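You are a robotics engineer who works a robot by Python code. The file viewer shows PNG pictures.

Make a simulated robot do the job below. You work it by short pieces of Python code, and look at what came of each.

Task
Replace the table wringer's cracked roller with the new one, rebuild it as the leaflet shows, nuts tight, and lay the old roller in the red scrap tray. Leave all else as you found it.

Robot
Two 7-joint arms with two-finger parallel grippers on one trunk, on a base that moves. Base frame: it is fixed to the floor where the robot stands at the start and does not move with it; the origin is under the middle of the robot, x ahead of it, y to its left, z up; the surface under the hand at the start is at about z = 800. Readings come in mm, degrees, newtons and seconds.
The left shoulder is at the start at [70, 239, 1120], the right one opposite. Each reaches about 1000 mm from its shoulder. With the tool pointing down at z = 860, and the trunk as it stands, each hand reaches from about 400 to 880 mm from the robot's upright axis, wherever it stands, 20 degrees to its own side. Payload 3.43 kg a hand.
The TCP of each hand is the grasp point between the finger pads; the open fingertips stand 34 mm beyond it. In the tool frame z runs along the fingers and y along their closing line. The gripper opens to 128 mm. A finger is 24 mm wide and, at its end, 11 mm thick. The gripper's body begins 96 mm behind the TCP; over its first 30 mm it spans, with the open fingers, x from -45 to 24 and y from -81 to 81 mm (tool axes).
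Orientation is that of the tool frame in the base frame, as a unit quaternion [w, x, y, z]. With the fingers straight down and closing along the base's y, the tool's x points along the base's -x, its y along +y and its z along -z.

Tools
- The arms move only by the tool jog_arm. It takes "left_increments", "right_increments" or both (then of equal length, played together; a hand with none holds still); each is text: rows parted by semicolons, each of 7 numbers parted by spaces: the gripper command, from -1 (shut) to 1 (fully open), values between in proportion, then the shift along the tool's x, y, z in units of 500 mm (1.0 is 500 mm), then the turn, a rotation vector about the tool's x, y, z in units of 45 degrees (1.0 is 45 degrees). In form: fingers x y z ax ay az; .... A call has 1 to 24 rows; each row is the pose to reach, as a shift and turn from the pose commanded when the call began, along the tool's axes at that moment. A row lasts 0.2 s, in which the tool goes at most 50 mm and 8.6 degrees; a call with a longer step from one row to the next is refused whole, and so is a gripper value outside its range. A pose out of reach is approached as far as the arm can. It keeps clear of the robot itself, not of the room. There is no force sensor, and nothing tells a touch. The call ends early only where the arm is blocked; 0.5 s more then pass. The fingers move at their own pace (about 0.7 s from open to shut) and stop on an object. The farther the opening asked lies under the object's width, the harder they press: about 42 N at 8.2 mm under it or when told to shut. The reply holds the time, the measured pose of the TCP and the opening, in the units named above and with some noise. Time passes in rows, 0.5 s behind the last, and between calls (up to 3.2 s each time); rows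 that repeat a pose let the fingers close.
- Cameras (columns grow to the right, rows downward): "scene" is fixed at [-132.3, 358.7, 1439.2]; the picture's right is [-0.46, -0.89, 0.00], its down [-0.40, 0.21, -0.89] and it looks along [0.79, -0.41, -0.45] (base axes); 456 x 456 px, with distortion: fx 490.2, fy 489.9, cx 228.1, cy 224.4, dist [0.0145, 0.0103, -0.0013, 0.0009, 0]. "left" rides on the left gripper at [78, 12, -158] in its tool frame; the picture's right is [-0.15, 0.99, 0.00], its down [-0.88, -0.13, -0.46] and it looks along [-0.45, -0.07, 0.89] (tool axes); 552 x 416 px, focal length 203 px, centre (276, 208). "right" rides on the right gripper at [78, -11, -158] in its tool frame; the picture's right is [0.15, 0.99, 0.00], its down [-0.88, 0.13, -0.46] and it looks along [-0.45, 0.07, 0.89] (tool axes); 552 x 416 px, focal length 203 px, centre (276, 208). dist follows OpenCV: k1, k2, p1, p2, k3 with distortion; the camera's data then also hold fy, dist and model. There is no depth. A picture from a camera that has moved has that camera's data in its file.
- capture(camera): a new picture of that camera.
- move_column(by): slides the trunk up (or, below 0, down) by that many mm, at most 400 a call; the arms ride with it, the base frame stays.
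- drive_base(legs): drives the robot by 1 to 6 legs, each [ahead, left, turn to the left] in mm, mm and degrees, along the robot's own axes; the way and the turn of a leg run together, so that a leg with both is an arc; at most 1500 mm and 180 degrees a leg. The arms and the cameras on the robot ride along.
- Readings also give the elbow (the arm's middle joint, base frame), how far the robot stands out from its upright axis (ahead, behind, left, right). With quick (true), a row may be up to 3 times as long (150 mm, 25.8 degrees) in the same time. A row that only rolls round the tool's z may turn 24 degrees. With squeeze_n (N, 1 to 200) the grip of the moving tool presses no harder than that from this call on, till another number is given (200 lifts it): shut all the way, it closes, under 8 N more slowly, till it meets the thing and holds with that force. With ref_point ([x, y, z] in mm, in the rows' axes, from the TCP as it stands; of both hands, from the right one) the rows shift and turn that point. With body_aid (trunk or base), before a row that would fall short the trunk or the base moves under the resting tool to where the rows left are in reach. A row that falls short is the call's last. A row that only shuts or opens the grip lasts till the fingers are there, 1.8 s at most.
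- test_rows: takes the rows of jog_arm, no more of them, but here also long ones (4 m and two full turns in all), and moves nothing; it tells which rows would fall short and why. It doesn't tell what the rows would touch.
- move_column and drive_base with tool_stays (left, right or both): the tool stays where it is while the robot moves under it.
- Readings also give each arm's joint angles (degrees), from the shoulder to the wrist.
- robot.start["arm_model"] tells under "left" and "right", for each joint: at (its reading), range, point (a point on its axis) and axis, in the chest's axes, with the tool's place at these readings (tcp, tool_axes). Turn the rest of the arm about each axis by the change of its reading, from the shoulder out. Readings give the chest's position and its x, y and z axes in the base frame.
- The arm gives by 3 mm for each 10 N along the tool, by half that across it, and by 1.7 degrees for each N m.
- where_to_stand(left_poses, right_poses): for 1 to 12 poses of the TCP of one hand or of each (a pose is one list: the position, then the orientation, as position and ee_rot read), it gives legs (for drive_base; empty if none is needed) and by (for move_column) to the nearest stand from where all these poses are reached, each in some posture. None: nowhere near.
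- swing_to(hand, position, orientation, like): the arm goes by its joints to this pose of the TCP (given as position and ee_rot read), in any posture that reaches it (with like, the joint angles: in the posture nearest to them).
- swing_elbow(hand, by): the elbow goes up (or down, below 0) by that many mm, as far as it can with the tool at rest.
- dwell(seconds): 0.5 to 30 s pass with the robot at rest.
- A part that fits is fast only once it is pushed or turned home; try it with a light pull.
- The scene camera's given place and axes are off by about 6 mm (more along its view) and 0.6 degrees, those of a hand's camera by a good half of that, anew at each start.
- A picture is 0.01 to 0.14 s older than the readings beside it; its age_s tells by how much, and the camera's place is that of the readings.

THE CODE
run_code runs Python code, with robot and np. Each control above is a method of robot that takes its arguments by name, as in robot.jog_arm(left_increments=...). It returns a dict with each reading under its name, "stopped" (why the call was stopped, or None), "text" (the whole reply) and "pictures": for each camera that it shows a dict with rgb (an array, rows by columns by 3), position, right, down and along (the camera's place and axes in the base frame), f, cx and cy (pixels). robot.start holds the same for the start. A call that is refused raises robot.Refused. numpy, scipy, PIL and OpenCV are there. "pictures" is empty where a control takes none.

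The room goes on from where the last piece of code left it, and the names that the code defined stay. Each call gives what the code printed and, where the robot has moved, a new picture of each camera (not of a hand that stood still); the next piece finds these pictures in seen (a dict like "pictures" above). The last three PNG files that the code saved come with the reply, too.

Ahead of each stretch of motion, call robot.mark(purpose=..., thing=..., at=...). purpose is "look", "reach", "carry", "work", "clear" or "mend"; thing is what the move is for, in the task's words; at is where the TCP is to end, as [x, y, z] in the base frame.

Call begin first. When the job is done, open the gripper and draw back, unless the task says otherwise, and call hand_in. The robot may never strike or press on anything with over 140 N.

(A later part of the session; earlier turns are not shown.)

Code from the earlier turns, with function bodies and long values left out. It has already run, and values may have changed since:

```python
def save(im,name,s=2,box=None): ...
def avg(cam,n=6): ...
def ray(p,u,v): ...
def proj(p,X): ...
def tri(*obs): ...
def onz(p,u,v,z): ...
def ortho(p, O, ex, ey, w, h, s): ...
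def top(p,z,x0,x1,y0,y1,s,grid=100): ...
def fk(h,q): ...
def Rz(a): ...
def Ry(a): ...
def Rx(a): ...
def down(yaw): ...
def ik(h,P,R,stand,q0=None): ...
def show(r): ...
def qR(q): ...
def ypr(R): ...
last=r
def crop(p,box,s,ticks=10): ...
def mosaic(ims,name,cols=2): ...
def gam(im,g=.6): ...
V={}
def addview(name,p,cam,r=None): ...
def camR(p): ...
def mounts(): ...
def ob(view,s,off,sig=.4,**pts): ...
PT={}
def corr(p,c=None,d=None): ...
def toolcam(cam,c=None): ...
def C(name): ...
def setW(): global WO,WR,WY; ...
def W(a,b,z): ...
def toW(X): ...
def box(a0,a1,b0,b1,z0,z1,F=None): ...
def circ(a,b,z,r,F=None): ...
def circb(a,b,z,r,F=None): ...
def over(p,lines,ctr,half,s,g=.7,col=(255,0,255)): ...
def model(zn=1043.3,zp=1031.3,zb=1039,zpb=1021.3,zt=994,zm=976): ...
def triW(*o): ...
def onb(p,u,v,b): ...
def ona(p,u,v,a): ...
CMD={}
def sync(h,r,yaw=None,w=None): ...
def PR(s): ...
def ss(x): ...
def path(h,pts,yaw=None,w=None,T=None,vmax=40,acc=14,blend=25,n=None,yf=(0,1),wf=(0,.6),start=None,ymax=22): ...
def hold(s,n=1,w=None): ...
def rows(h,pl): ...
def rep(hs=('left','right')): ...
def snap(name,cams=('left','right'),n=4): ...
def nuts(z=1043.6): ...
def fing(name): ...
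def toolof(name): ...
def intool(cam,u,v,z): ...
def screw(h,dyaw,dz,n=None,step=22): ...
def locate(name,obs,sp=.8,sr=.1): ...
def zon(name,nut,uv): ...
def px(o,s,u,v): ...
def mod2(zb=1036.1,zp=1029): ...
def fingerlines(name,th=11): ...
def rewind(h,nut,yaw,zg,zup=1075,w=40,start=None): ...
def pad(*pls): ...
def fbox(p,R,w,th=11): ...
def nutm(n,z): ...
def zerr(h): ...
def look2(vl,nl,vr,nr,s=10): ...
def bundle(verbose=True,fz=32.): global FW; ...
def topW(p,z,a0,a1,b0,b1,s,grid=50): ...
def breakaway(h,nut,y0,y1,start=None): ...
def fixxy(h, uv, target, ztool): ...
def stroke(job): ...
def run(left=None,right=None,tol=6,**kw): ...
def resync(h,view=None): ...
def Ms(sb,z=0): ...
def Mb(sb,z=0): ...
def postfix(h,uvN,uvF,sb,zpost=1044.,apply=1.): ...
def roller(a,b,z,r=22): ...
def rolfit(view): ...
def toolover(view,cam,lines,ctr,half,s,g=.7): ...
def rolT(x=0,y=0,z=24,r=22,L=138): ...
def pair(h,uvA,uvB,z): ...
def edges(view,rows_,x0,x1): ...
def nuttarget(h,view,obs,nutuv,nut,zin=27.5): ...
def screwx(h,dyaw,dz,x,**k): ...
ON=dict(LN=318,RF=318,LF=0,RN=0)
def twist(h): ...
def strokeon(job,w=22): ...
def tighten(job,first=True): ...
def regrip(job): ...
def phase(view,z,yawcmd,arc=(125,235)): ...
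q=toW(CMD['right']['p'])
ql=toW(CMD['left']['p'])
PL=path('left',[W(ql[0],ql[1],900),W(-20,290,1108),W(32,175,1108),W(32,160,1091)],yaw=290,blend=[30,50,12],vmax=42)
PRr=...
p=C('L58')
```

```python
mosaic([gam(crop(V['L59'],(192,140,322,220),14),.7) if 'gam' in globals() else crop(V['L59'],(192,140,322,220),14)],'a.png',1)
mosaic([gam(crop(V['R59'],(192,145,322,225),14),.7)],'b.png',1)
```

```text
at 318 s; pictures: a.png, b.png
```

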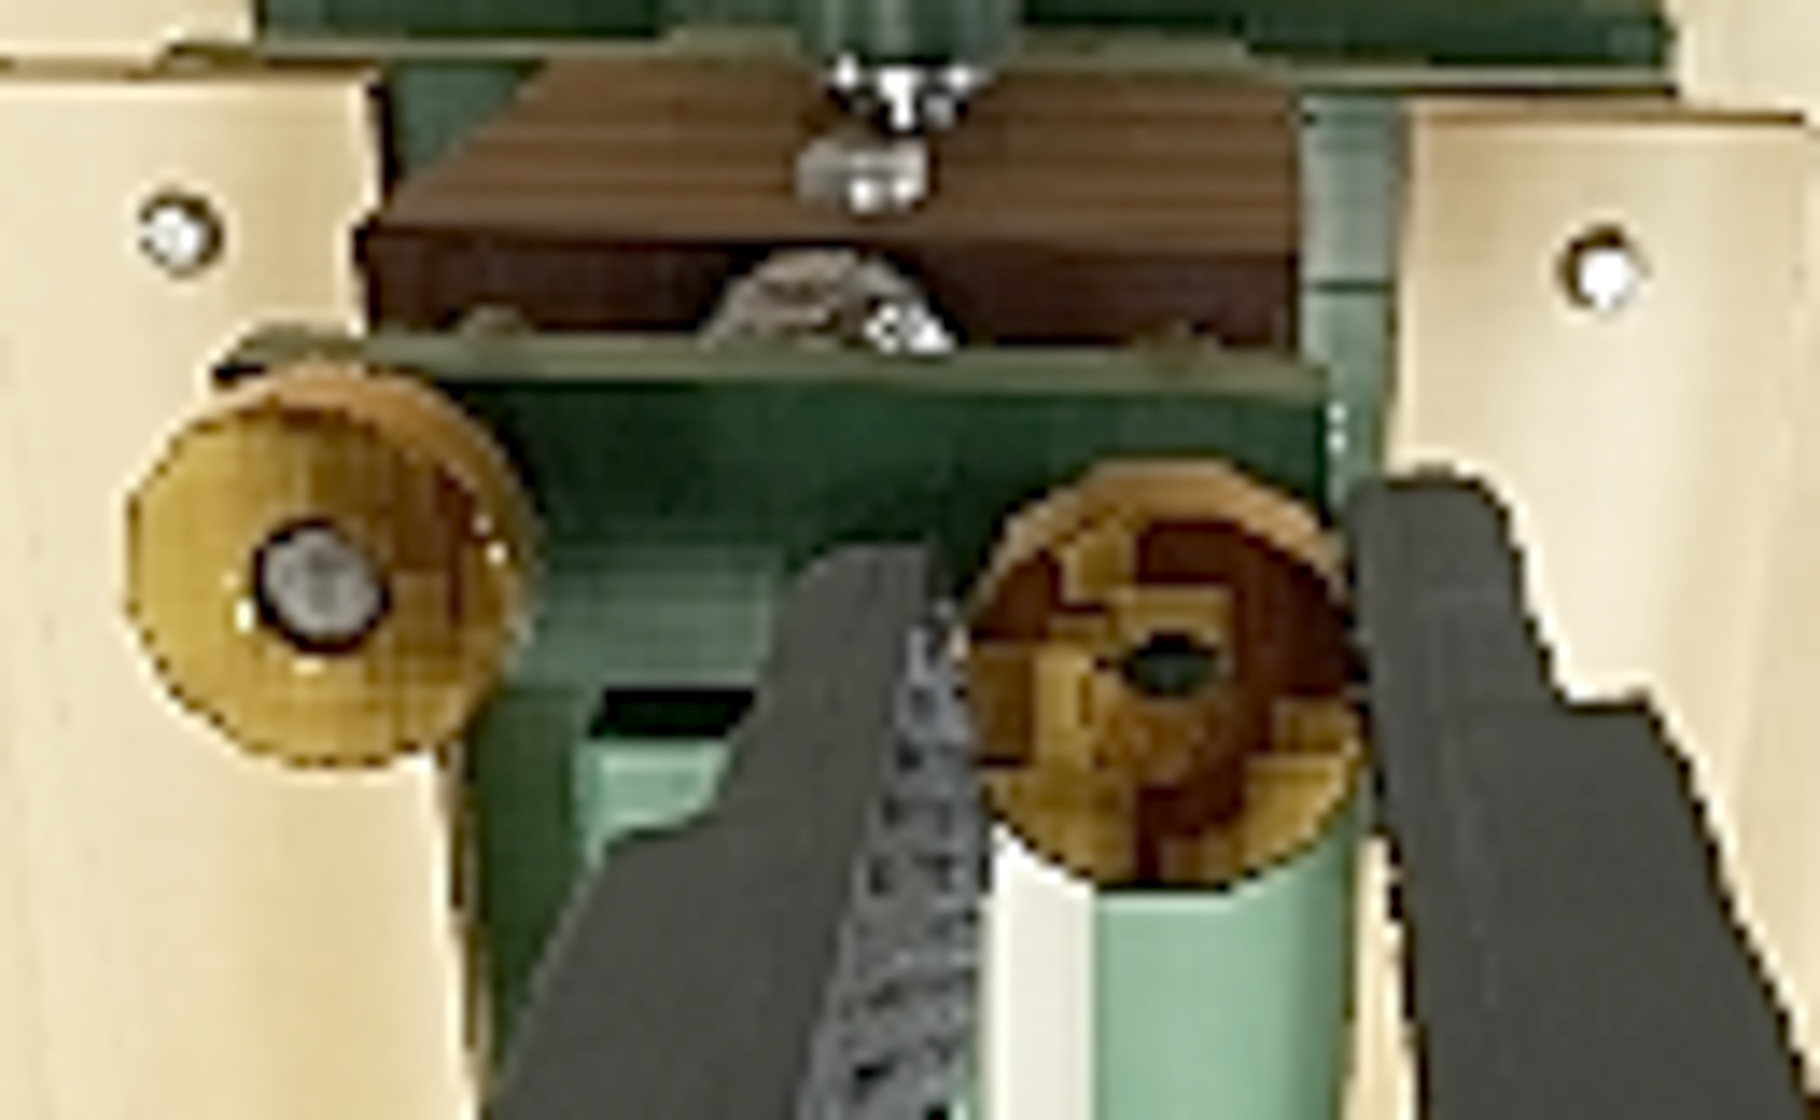

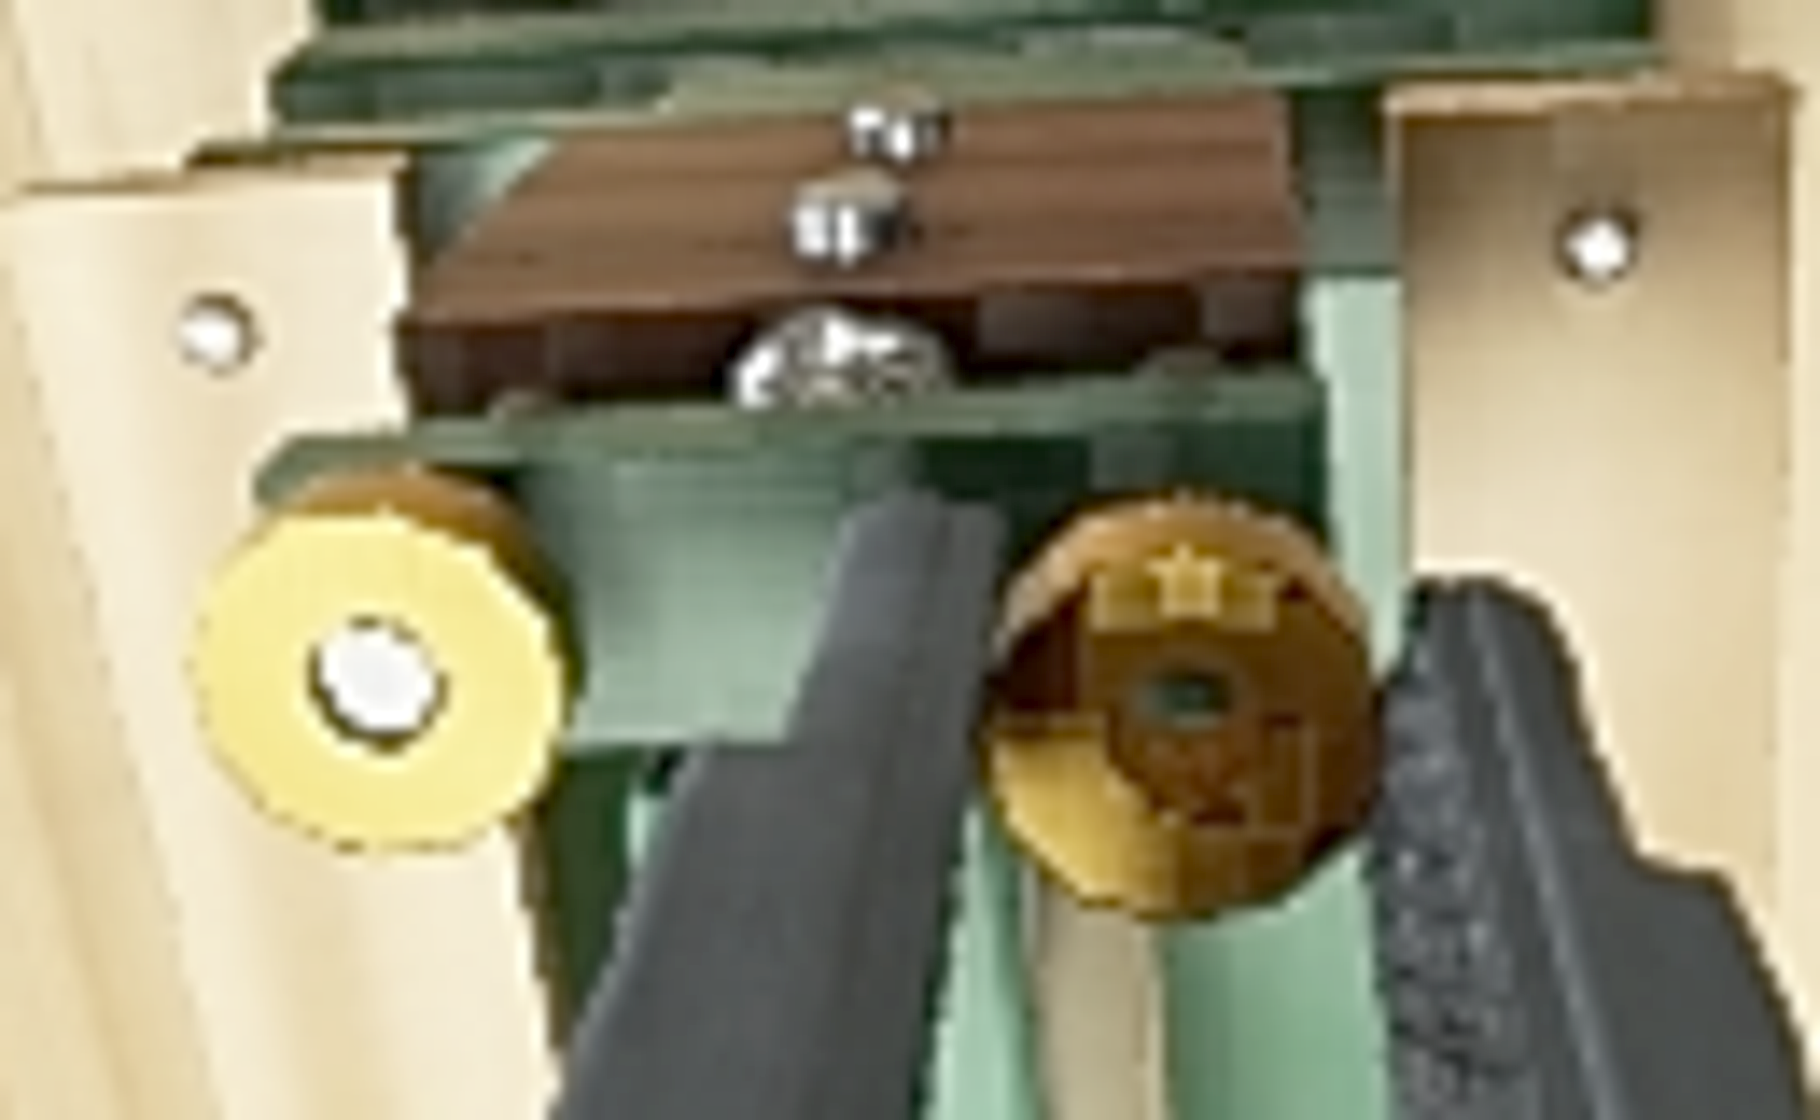

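```python
o=(192,140)
TL=nuttarget('left','L59',[('LN',px(o,14,320,585)),('pinLN',px(o,14,180,236)),('pinLF',px(o,14,1602,272))],px(o,14,1167,705),'LF')
o=(192,145)
TR=nuttarget('right','R59',[('RF',px(o,14,378,682)),('pinRF',px(o,14,216,335)),('pinRN',px(o,14,1598,245))],px(o,14,1185,735),'RN')
```

```text
L59 d [1.08, 0.51, 0.0, 0.07, -0.05, 0.0] res [ 0.2  0.2 -0.2 -0.3  0.1  0. ] tool [  31.6  160.7 1090.4]
nut in tool [-0.8  0.3 27.5]
target [  32.5  160.2 1091. ] true-cmd [-0.4  0.7 -0.6]
R59 d [0.53, 0.39, 0.34, 0.02, -0.0, -0.01] res [-0.2  0.1  0.2 -0.1  0.   0. ] tool [ -31.8 -160.7 1090.3]
nut in tool [-1.2 -0.1 27.5]
target [ -32.5 -160.3 1091. ] true-cmd [ 0.2 -0.7 -0.7]
at 318 s; pictures: none, as the robot has not moved
```

```python
robot.mark(purpose='carry',thing='the last two nuts, onto their posts',at=W(TL[0],TL[1],1077).tolist())
pl=path('left',[W(TL[0],TL[1],1087),W(TL[0],TL[1],1077)],n=6,blend=2)
pr=path('right',[W(TR[0],TR[1],1087),W(TR[0],TR[1],1077)],n=6,blend=2)
run(left=pl,right=pr)
print({h:round(zerr(h),1) for h in('left','right')})
snap('60')
mosaic([gam(crop(V['L60'],(236,160,316,230),11),.7),gam(crop(V['R60'],(236,165,316,235),11),.7)],'a.png')
```

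```text
left t 319.7 W [  31.5  159.1 1079. ] err [-1.  -1.1  2. ] yaw 290.0 rerr [0.08, 0.24, -0.05] w 27.1 q [99, 60, -91, 115, -83, 94, 156]
right t 319.7 W [ -33.2 -160.5 1078.3] err [-0.8 -0.2  1.3] yaw 88.0 rerr [-0.25, -0.03, 0.06] w 28.7 q [115, 14, -107, 116, -72, 70, -163]
{'left': np.float64(2.3), 'right': np.float64(0.5)}
at 320 s; pictures: scene, right, left, a.png
```

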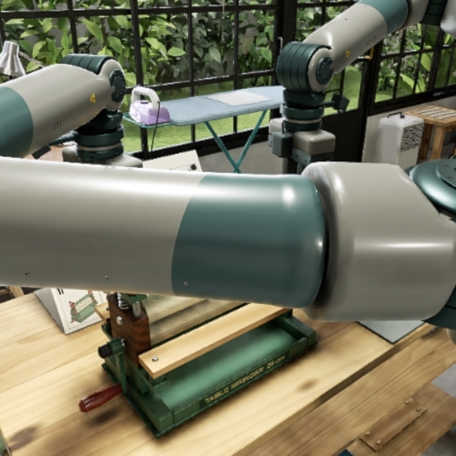

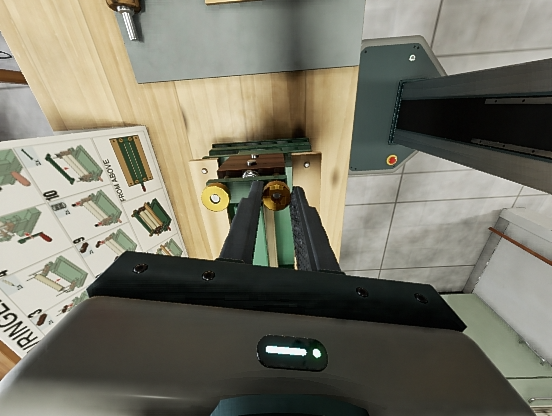

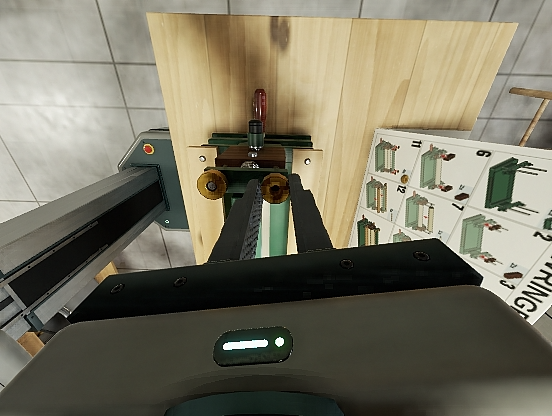

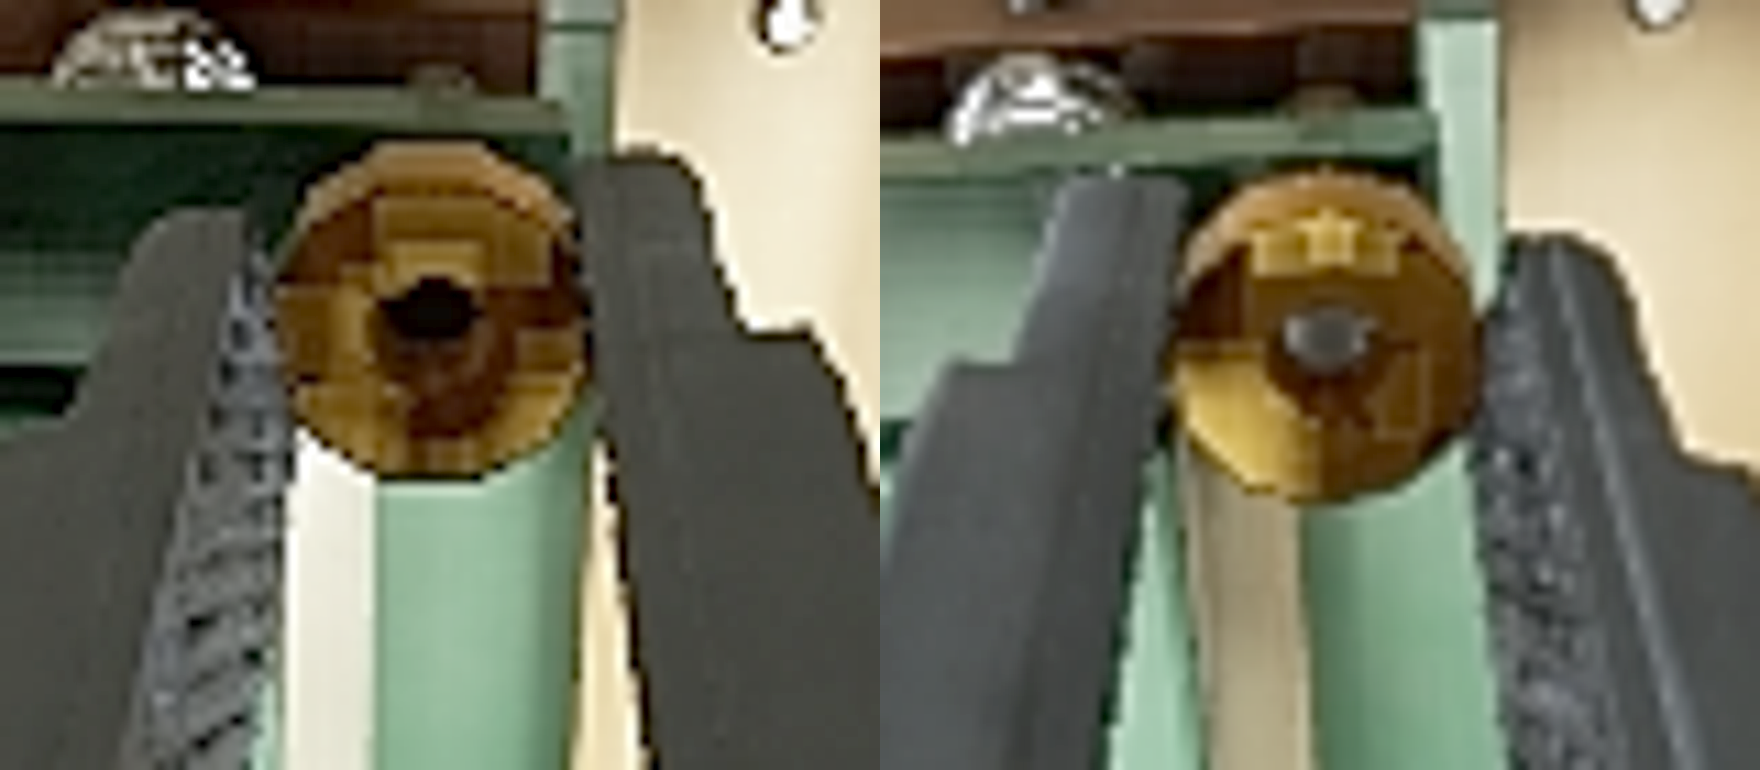

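```python
robot.mark(purpose='work',thing='screw the last two nuts on',at=W(TL[0],TL[1],1076.4).tolist())
pl,axl=screwx('left',-318,-.8,-0.8,step=21)
pr,axr=screwx('right',-318,-1.6,-1.2,step=21)
print(toW(axl),toW(axr))
run(left=pl,right=pr,tol=5)
print({h:(round(zerr(h),1),twist(h)) for h in('left','right')})
snap('61')
mosaic([gam(crop(V['L61'],(196,130,356,260),6),.7),gam(crop(V['R61'],(196,135,356,265),6),.7)],'a.png')
```

```text
[  32.6  159.4 1077. ] [ -32.2 -159.1 1077. ]
left t 323.8 W [  31.3  159.6 1077.7] err [-0.6 -0.3  1.5] yaw -28.0 rerr [0.0, 0.0, 0.09] w 27.1 q [93, 60, -83, 116, -84, 98, -161]
right t 323.8 W [ -31.8 -160.8 1076.4] err [-0.1 -0.6  1. ] yaw -230.0 rerr [-0.12, 0.23, -0.05] w 28.6 q [142, -5, -140, 115, -34, 37, 124]
{'left': (np.float64(2.4), 0.05), 'right': (np.float64(0.6), -0.09)}
at 324 s; pictures: scene, right, left, a.png
```

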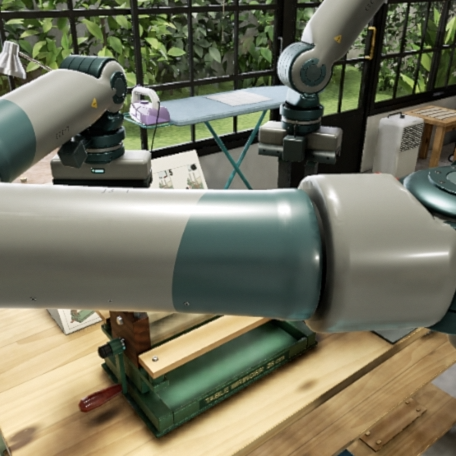

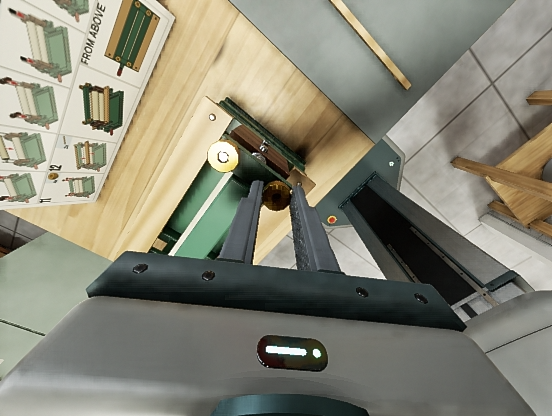

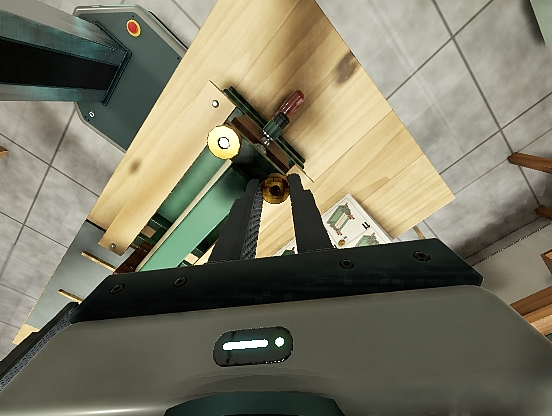

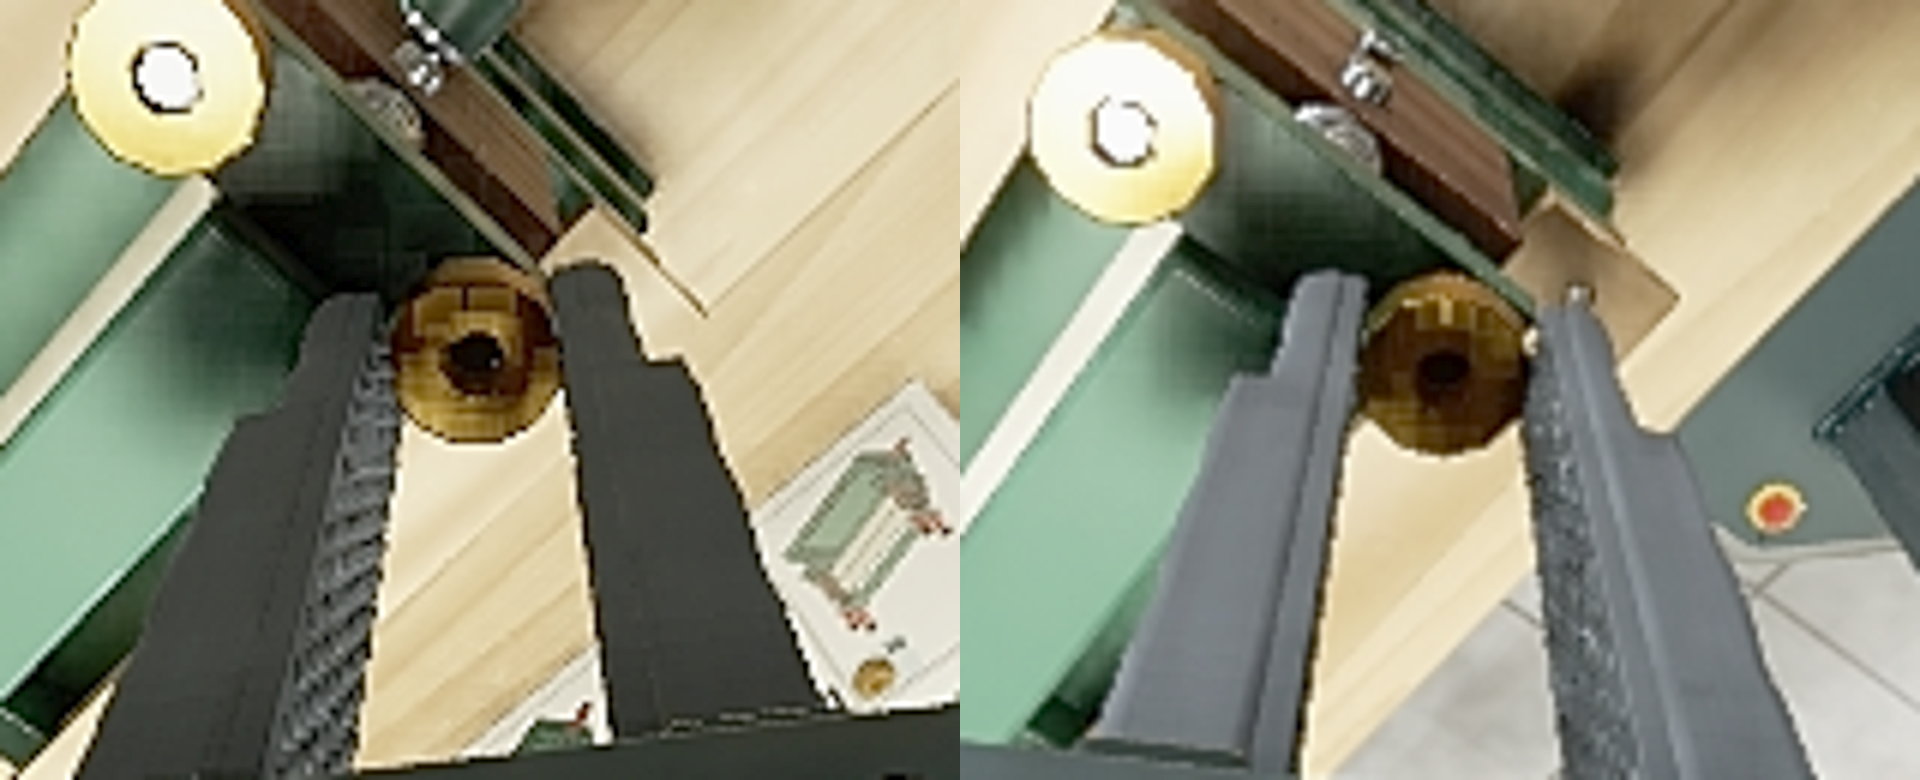

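```python
ON['LF']=318;ON['RN']=318
run(left=path('left',[CMD['left']['p']+[0,0,6.5]],n=2),right=path('right',[CMD['right']['p']+[0,0,5.5]],n=2),tol=8)
print({h:(round(zerr(h),1),round(CMD[h]['p'][2],1)) for h in('left','right')})
```

```text
left t 324.5 W [  31.5  159.7 1077.8] err [-0.5 -0.2 -4.9] yaw -28.0 rerr [-0.06, 0.15, 0.09] w 27.1 q [93, 60, -83, 116, -84, 98, -161]
right t 324.5 W [ -31.7 -160.8 1076.4] err [-0.  -0.6 -4.5] yaw -230.0 rerr [-0.12, 0.23, -0.16] w 28.6 q [142, -5, -140, 116, -34, 37, 124]
{'left': (np.float64(-4.9), np.float64(1082.7)), 'right': (np.float64(-4.9), np.float64(1080.9))}
at 324 s; pictures: scene
```

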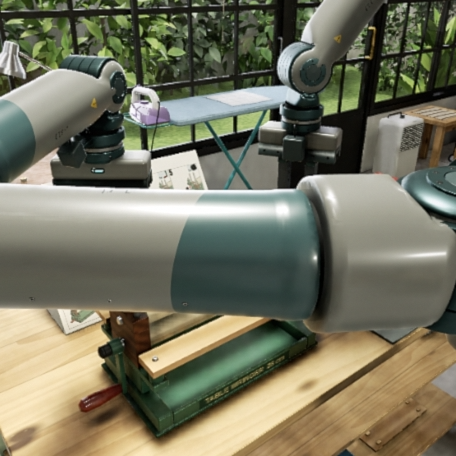

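```python
robot.mark(purpose='work',thing='screw the last two nuts down',at=W(32,160,1077.3).tolist())
job=dict(left=('LF',1078.5,290,-28,-1.2),right=('RN',1078.5,88,-232,-1.2))
strokeon(job)
print(last['left_grip_width'],last['right_grip_width'],last['left_joint angles'],last['right_joint angles'])
```

```text
left t 332.9 W [  32.1  160.2 1075.1] err [ 0.1  0.2 -2.2] yaw -28.0 rerr [-0.05, -0.1, -0.49] w 27.1 q [92, 60, -81, 116, -85, 99, -162]
right t 332.9 W [ -31.6 -160.4 1075.7] err [ 0.4 -0.4 -1.6] yaw -232.0 rerr [0.16, 0.03, -0.31] w 27.2 q [142, -4, -139, 116, -37, 37, 129]
{'LN': 1496, 'RF': 1513, 'LF': 636, 'RN': 638} {'left': (np.float64(-1.7), -0.38), 'right': (np.float64(-1.5), -0.34)}
27.1 27.2 [91.8, 59.5, -81.4, 115.9, -84.9, 98.6, -161.5] [141.7, -4.3, -139.2, 115.7, -36.7, 36.9, 128.9]
at 333 s; pictures: scene
```

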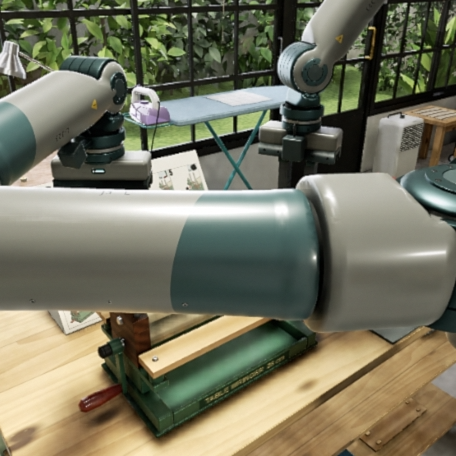

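```python
strokeon(job)
print(last['left_grip_width'],last['right_grip_width'])
```

```text
left t 341.0 W [  32.3  159.9 1076.6] err [ 0.3 -0.1 -0.7] yaw -28.0 rerr [0.01, -0.26, -0.35] w 27.1 q [92, 60, -83, 116, -85, 98, -162]
right t 341.0 W [ -32.  -159.9 1076.5] err [-0.   0.1 -0.8] yaw -232.0 rerr [-0.12, 0.23, -0.1] w 27.2 q [138, -1, -135, 116, -45, 41, 136]
{'LN': 1496, 'RF': 1513, 'LF': 954, 'RN': 958} {'left': (np.float64(-1.0), -0.3), 'right': (np.float64(-0.8), -0.1)}
27.1 27.2
at 341 s; pictures: scene
```

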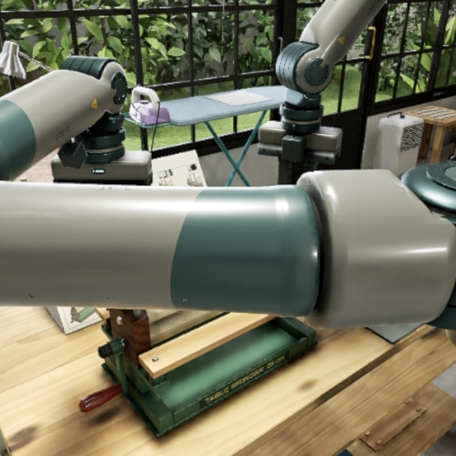

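```python
strokeon(job)
print(last['left_grip_width'],last['right_grip_width'])
snap('62')
mosaic([gam(crop(V['L62'],(196,130,356,260),6),.7),gam(crop(V['R62'],(196,135,356,265),6),.7)],'a.png')
```

```text
left t 349.1 W [  31.1  159.7 1075.2] err [-0.9 -0.3 -2.1] yaw -28.0 rerr [0.09, 0.21, -0.13] w 27.1 q [93, 60, -84, 116, -85, 97, -162]
right t 349.1 W [ -32.9 -160.6 1077. ] err [-0.9 -0.6 -0.3] yaw -232.0 rerr [-0.03, 0.16, -0.21] w 27.2 q [137, 0, -135, 116, -47, 41, 138]
{'LN': 1496, 'RF': 1513, 'LF': 1272, 'RN': 1278} {'left': (np.float64(-1.0), -0.13), 'right': (np.float64(-0.4), -0.19)}
27.1 27.2
at 349 s; pictures: scene, a.png
```

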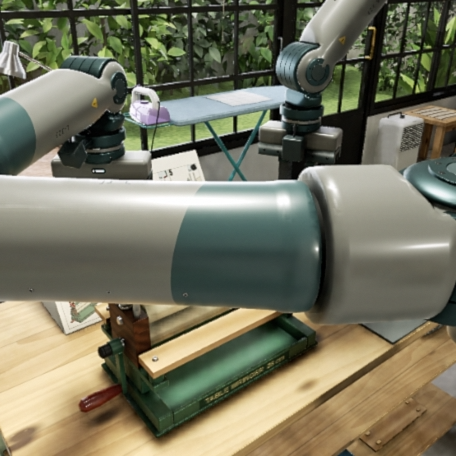

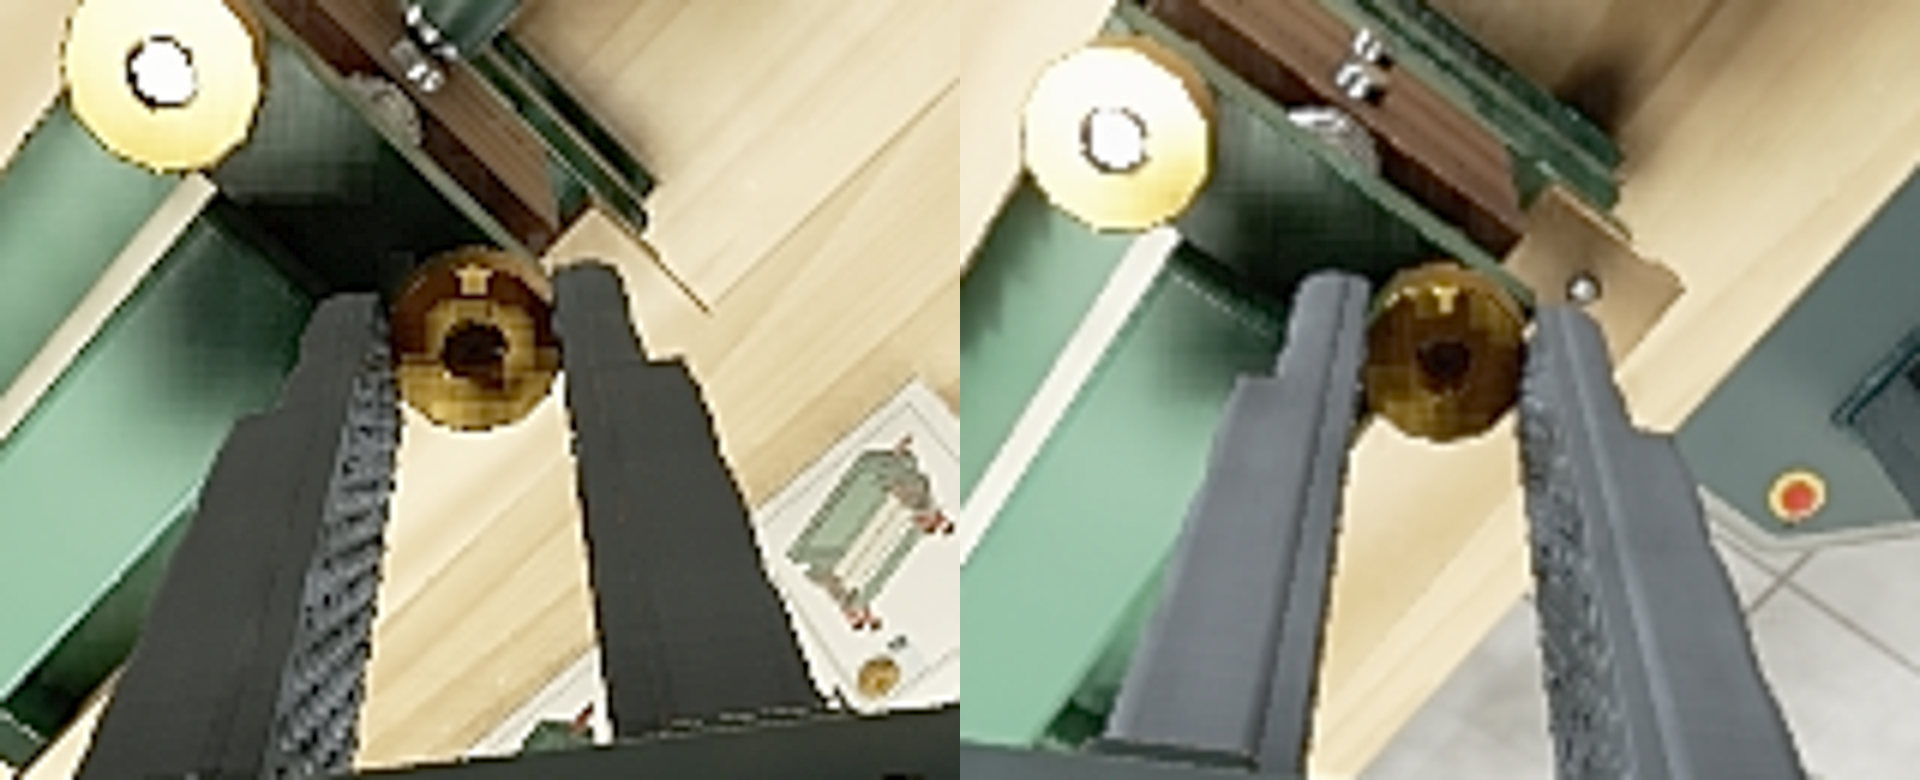

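```python
strokeon(dict(left=('LF',1077.7,228,88,-.5),right=('RN',1077.7,48,-92,-.5)))
print(last['left_grip_width'],last['right_grip_width'])
snap('63')
robot.mark(purpose='work',thing='tighten the last two nuts',at=W(32,160,1069.5).tolist())
tighten(dict(left=('LF',88,11),right=('RN',-92,-169)))
print(last['left_grip_width'],last['right_grip_width'])
snap('64')
for v,h in(('L64','left'),('R64','right')): print(v,phase(v,24.,CMD[h]['yaw']))
mosaic([gam(crop(V[k],(226,150,326,240),8),.7) for k in('L63','R63','L64','R64')],'a.png')
```

```text
left t 355.8 W [  30.3  158.  1076.3] err [-1.7 -2.  -0.9] yaw 88.0 rerr [0.03, 0.16, -0.11] w 28.5 q [93, 60, -84, 116, -85, 97, -45]
right t 355.8 W [ -31.7 -162.  1076. ] err [ 0.3 -2.  -1.2] yaw -92.0 rerr [-0.09, -0.06, 0.06] w 27.2 q [118, 12, -112, 116, -70, 65, 16]
{'LN': 1496, 'RF': 1513, 'LF': 1412, 'RN': 1418} {'left': (np.float64(-0.6), -0.09), 'right': (np.float64(-0.8), 0.12)}
28.5 27.2
left t 359.8 W [  30.1  159.4 1068.3] err [-1.9 -0.6 -1.2] yaw 11.0 rerr [0.0, 0.0, 0.25] w 28.7 q [92, 60, -84, 116, -86, 97, -122]
right t 359.8 W [ -32.5 -159.3 1069.1] err [-0.5  0.7 -0.4] yaw -169.0 rerr [-0.09, 0.35, 0.14] w 27.1 q [127, 7, -123, 116, -62, 54, 87]
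{'LN': 1496, 'RF': 1513, 'LF': 1489, 'RN': 1495} {'left': (np.float64(-0.5), 0.2), 'right': (np.float64(-0.8), 0.19)}
28.7 27.1
L64 hand 23.2 world 17.8 amp 0.12 res 0.11
R64 hand 22.5 world 18.5 amp 0.27 res 0.07
at 360 s; pictures: scene, right, left, a.png
```

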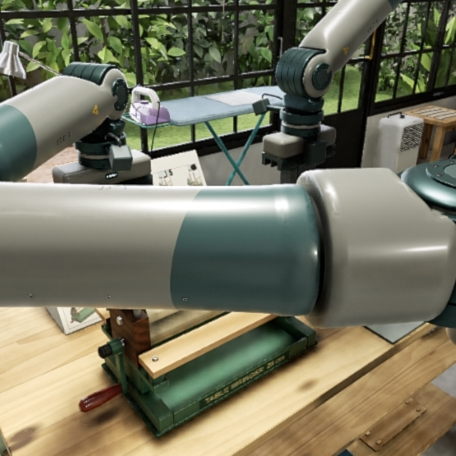

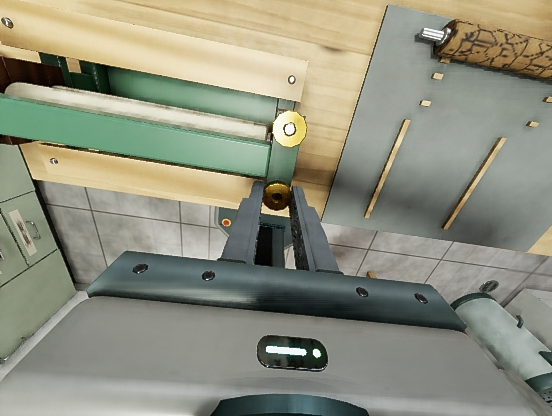

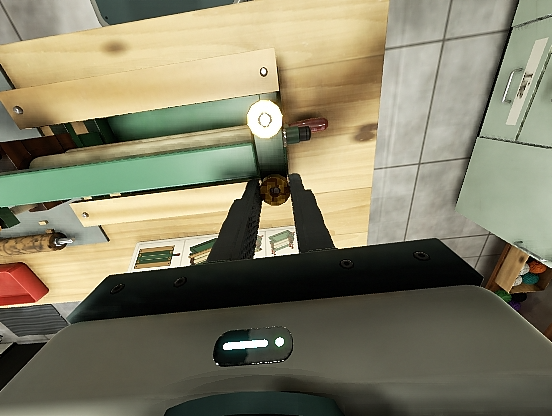

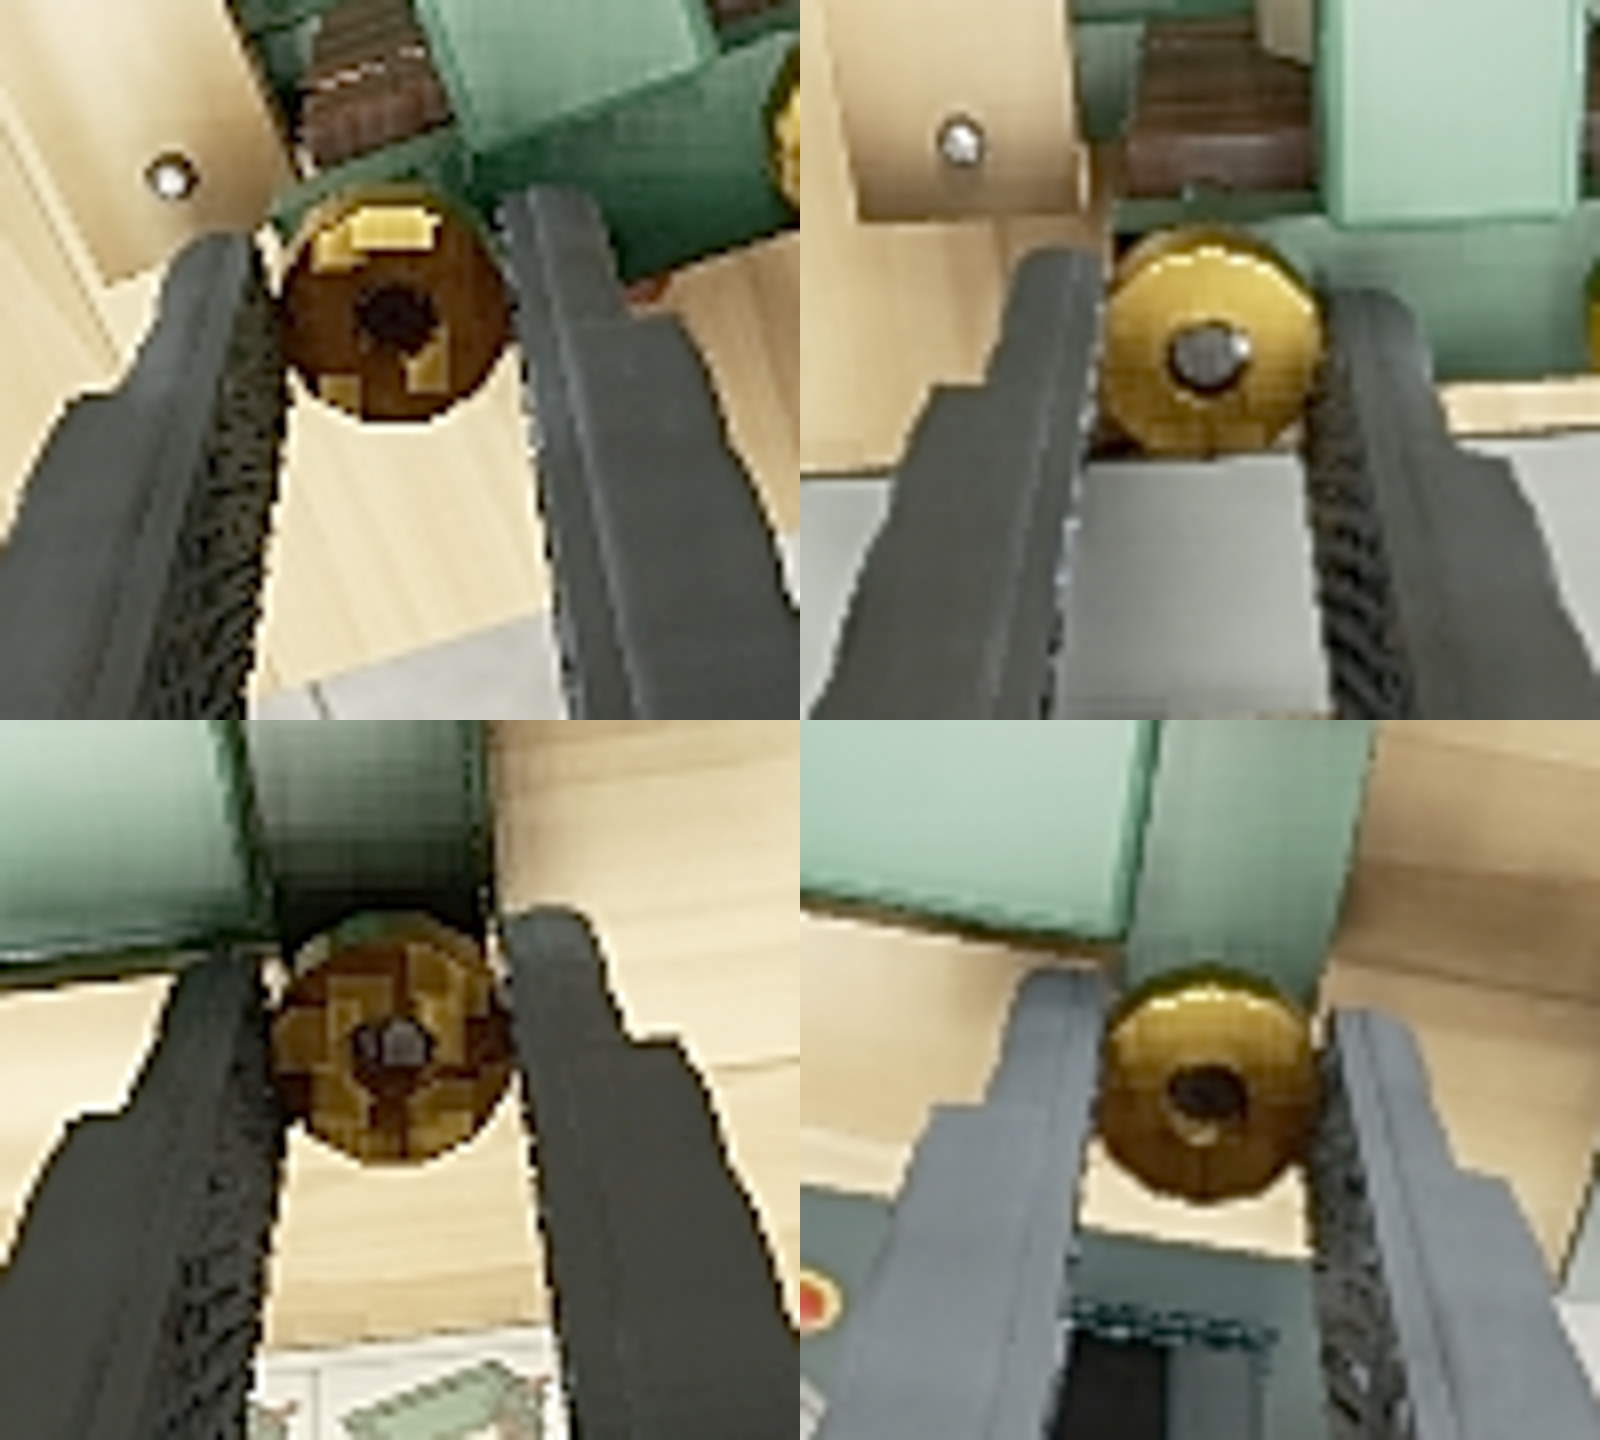

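```python
pl=regrip(dict(left=86,right=-94))
run(**pl,quiet=True)
snap('65')
for v,h in(('L65','left'),('R65','right')): print(v,phase(v,24.,CMD[h]['yaw']))
print(last['left_grip_width'],last['right_grip_width'])
run(left=screw('left',-45,0,n=5),right=screw('right',-45,0,n=5))
ON['LF']+=45;ON['RN']+=45
snap('66')
for v,h in(('L66','left'),('R66','right')): print(v,phase(v,24.,CMD[h]['yaw']),twist(h))
mosaic([gam(crop(V[k],(226,150,326,240),8),.7) for k in('L65','R65','L66','R66')],'a.png')
```

```text
L65 hand 7.5 world 18.5 amp 0.15 res 0.06
R65 hand 4.8 world 21.2 amp 0.17 res 0.11
28.8 28.7
left t 363.9 W [  30.2  159.7 1068.3] err [-1.8 -0.3 -1.2] yaw 41.0 rerr [-0.02, 0.11, 0.22] w 27.2 q [92, 60, -84, 116, -86, 97, -92]
right t 363.9 W [ -31.5 -161.1 1070. ] err [ 0.5 -1.1  0.5] yaw -139.0 rerr [-0.0, 0.0, 0.47] w 28.7 q [122, 10, -118, 116, -67, 59, 60]
L66 hand 27.0 world 14.0 amp 0.21 res 0.09 0.22
R66 hand 9.1 world 1.9 amp 0.17 res 0.08 0.49
at 364 s; pictures: scene, right, left, a.png
```

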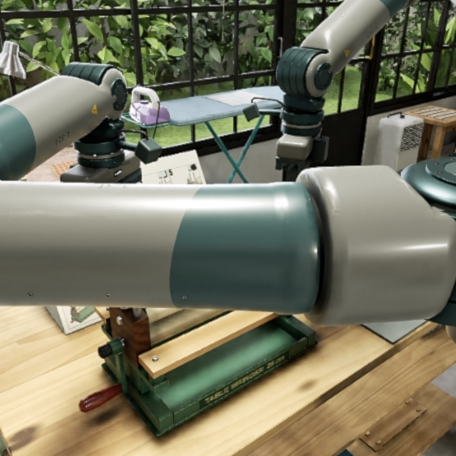

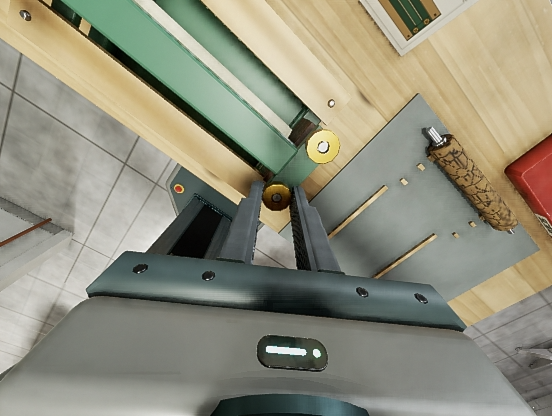

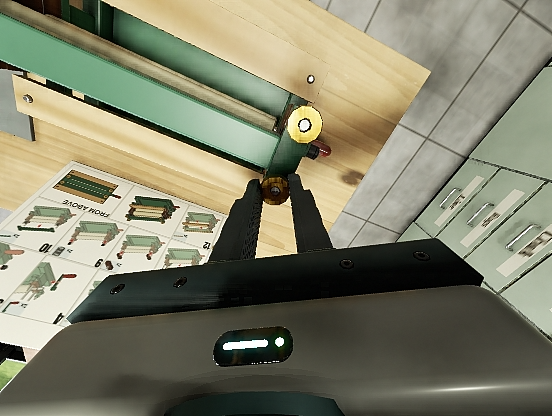

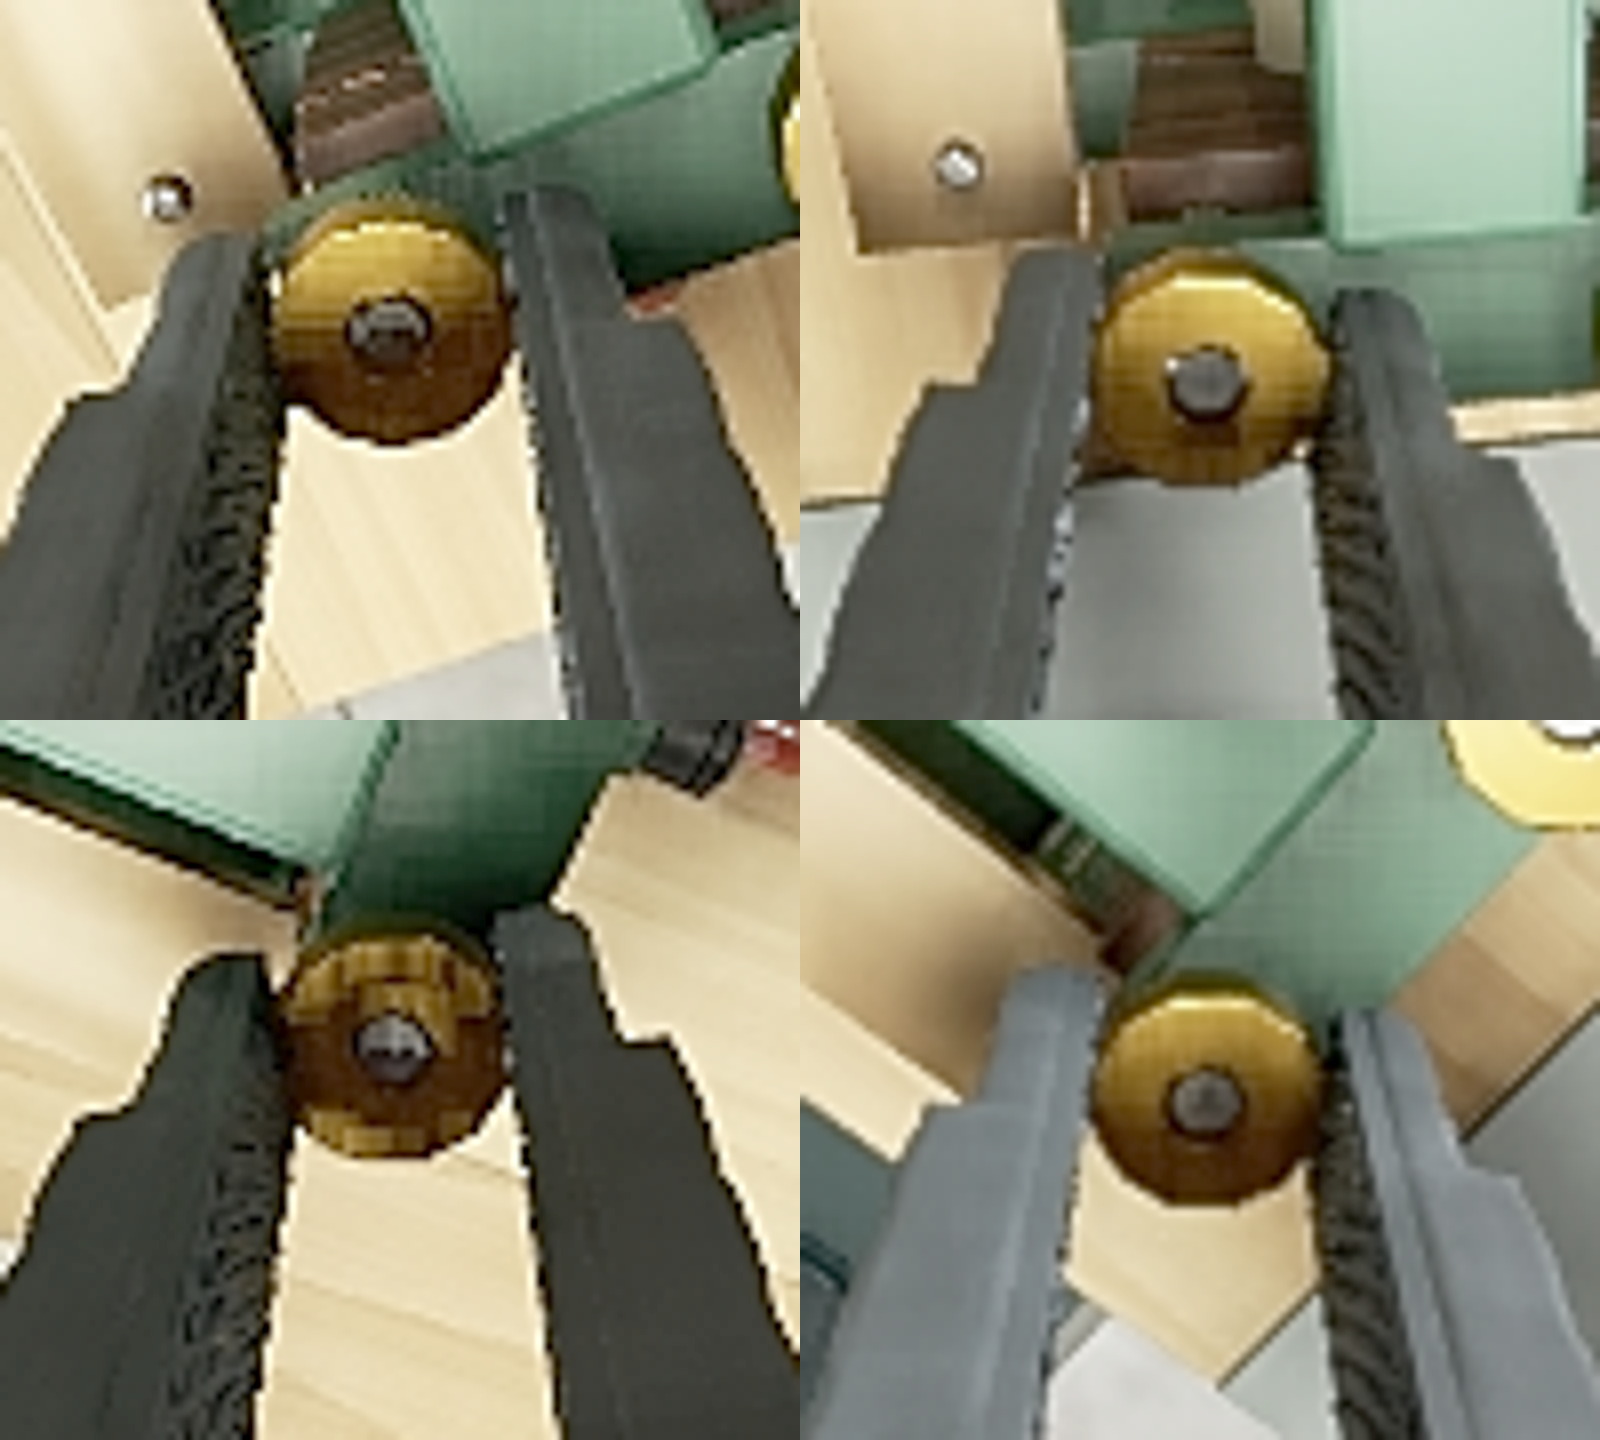

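```python
run(left=screw('left',-15,0,n=2),right=screw('right',-15,0,n=2))
snap('67',n=6)
for v,h in(('L67','left'),('R67','right')): print(v,phase(v,24.,CMD[h]['yaw']),twist(h))
mosaic([gam(crop(V[k],(246,165,306,220),13),.7) for k in('L66','R66','L67','R67')],'a.png')
```

```text
left t 365.3 W [  30.2  159.6 1068.3] err [-1.8 -0.4 -1.2] yaw 26.0 rerr [-0.01, 0.11, 0.24] w 27.1 q [91, 60, -83, 116, -86, 97, -107]
right t 365.3 W [ -31.5 -161.1 1070. ] err [ 0.5 -1.1  0.5] yaw -154.0 rerr [-0.0, 0.0, 0.24] w 28.7 q [125, 9, -121, 116, -65, 56, 74]
L67 hand 23.9 world 2.1 amp 0.19 res 0.06 0.28
R67 hand 8.7 world 17.3 amp 0.24 res 0.07 0.3
at 365 s; pictures: scene, right, left, a.png
```

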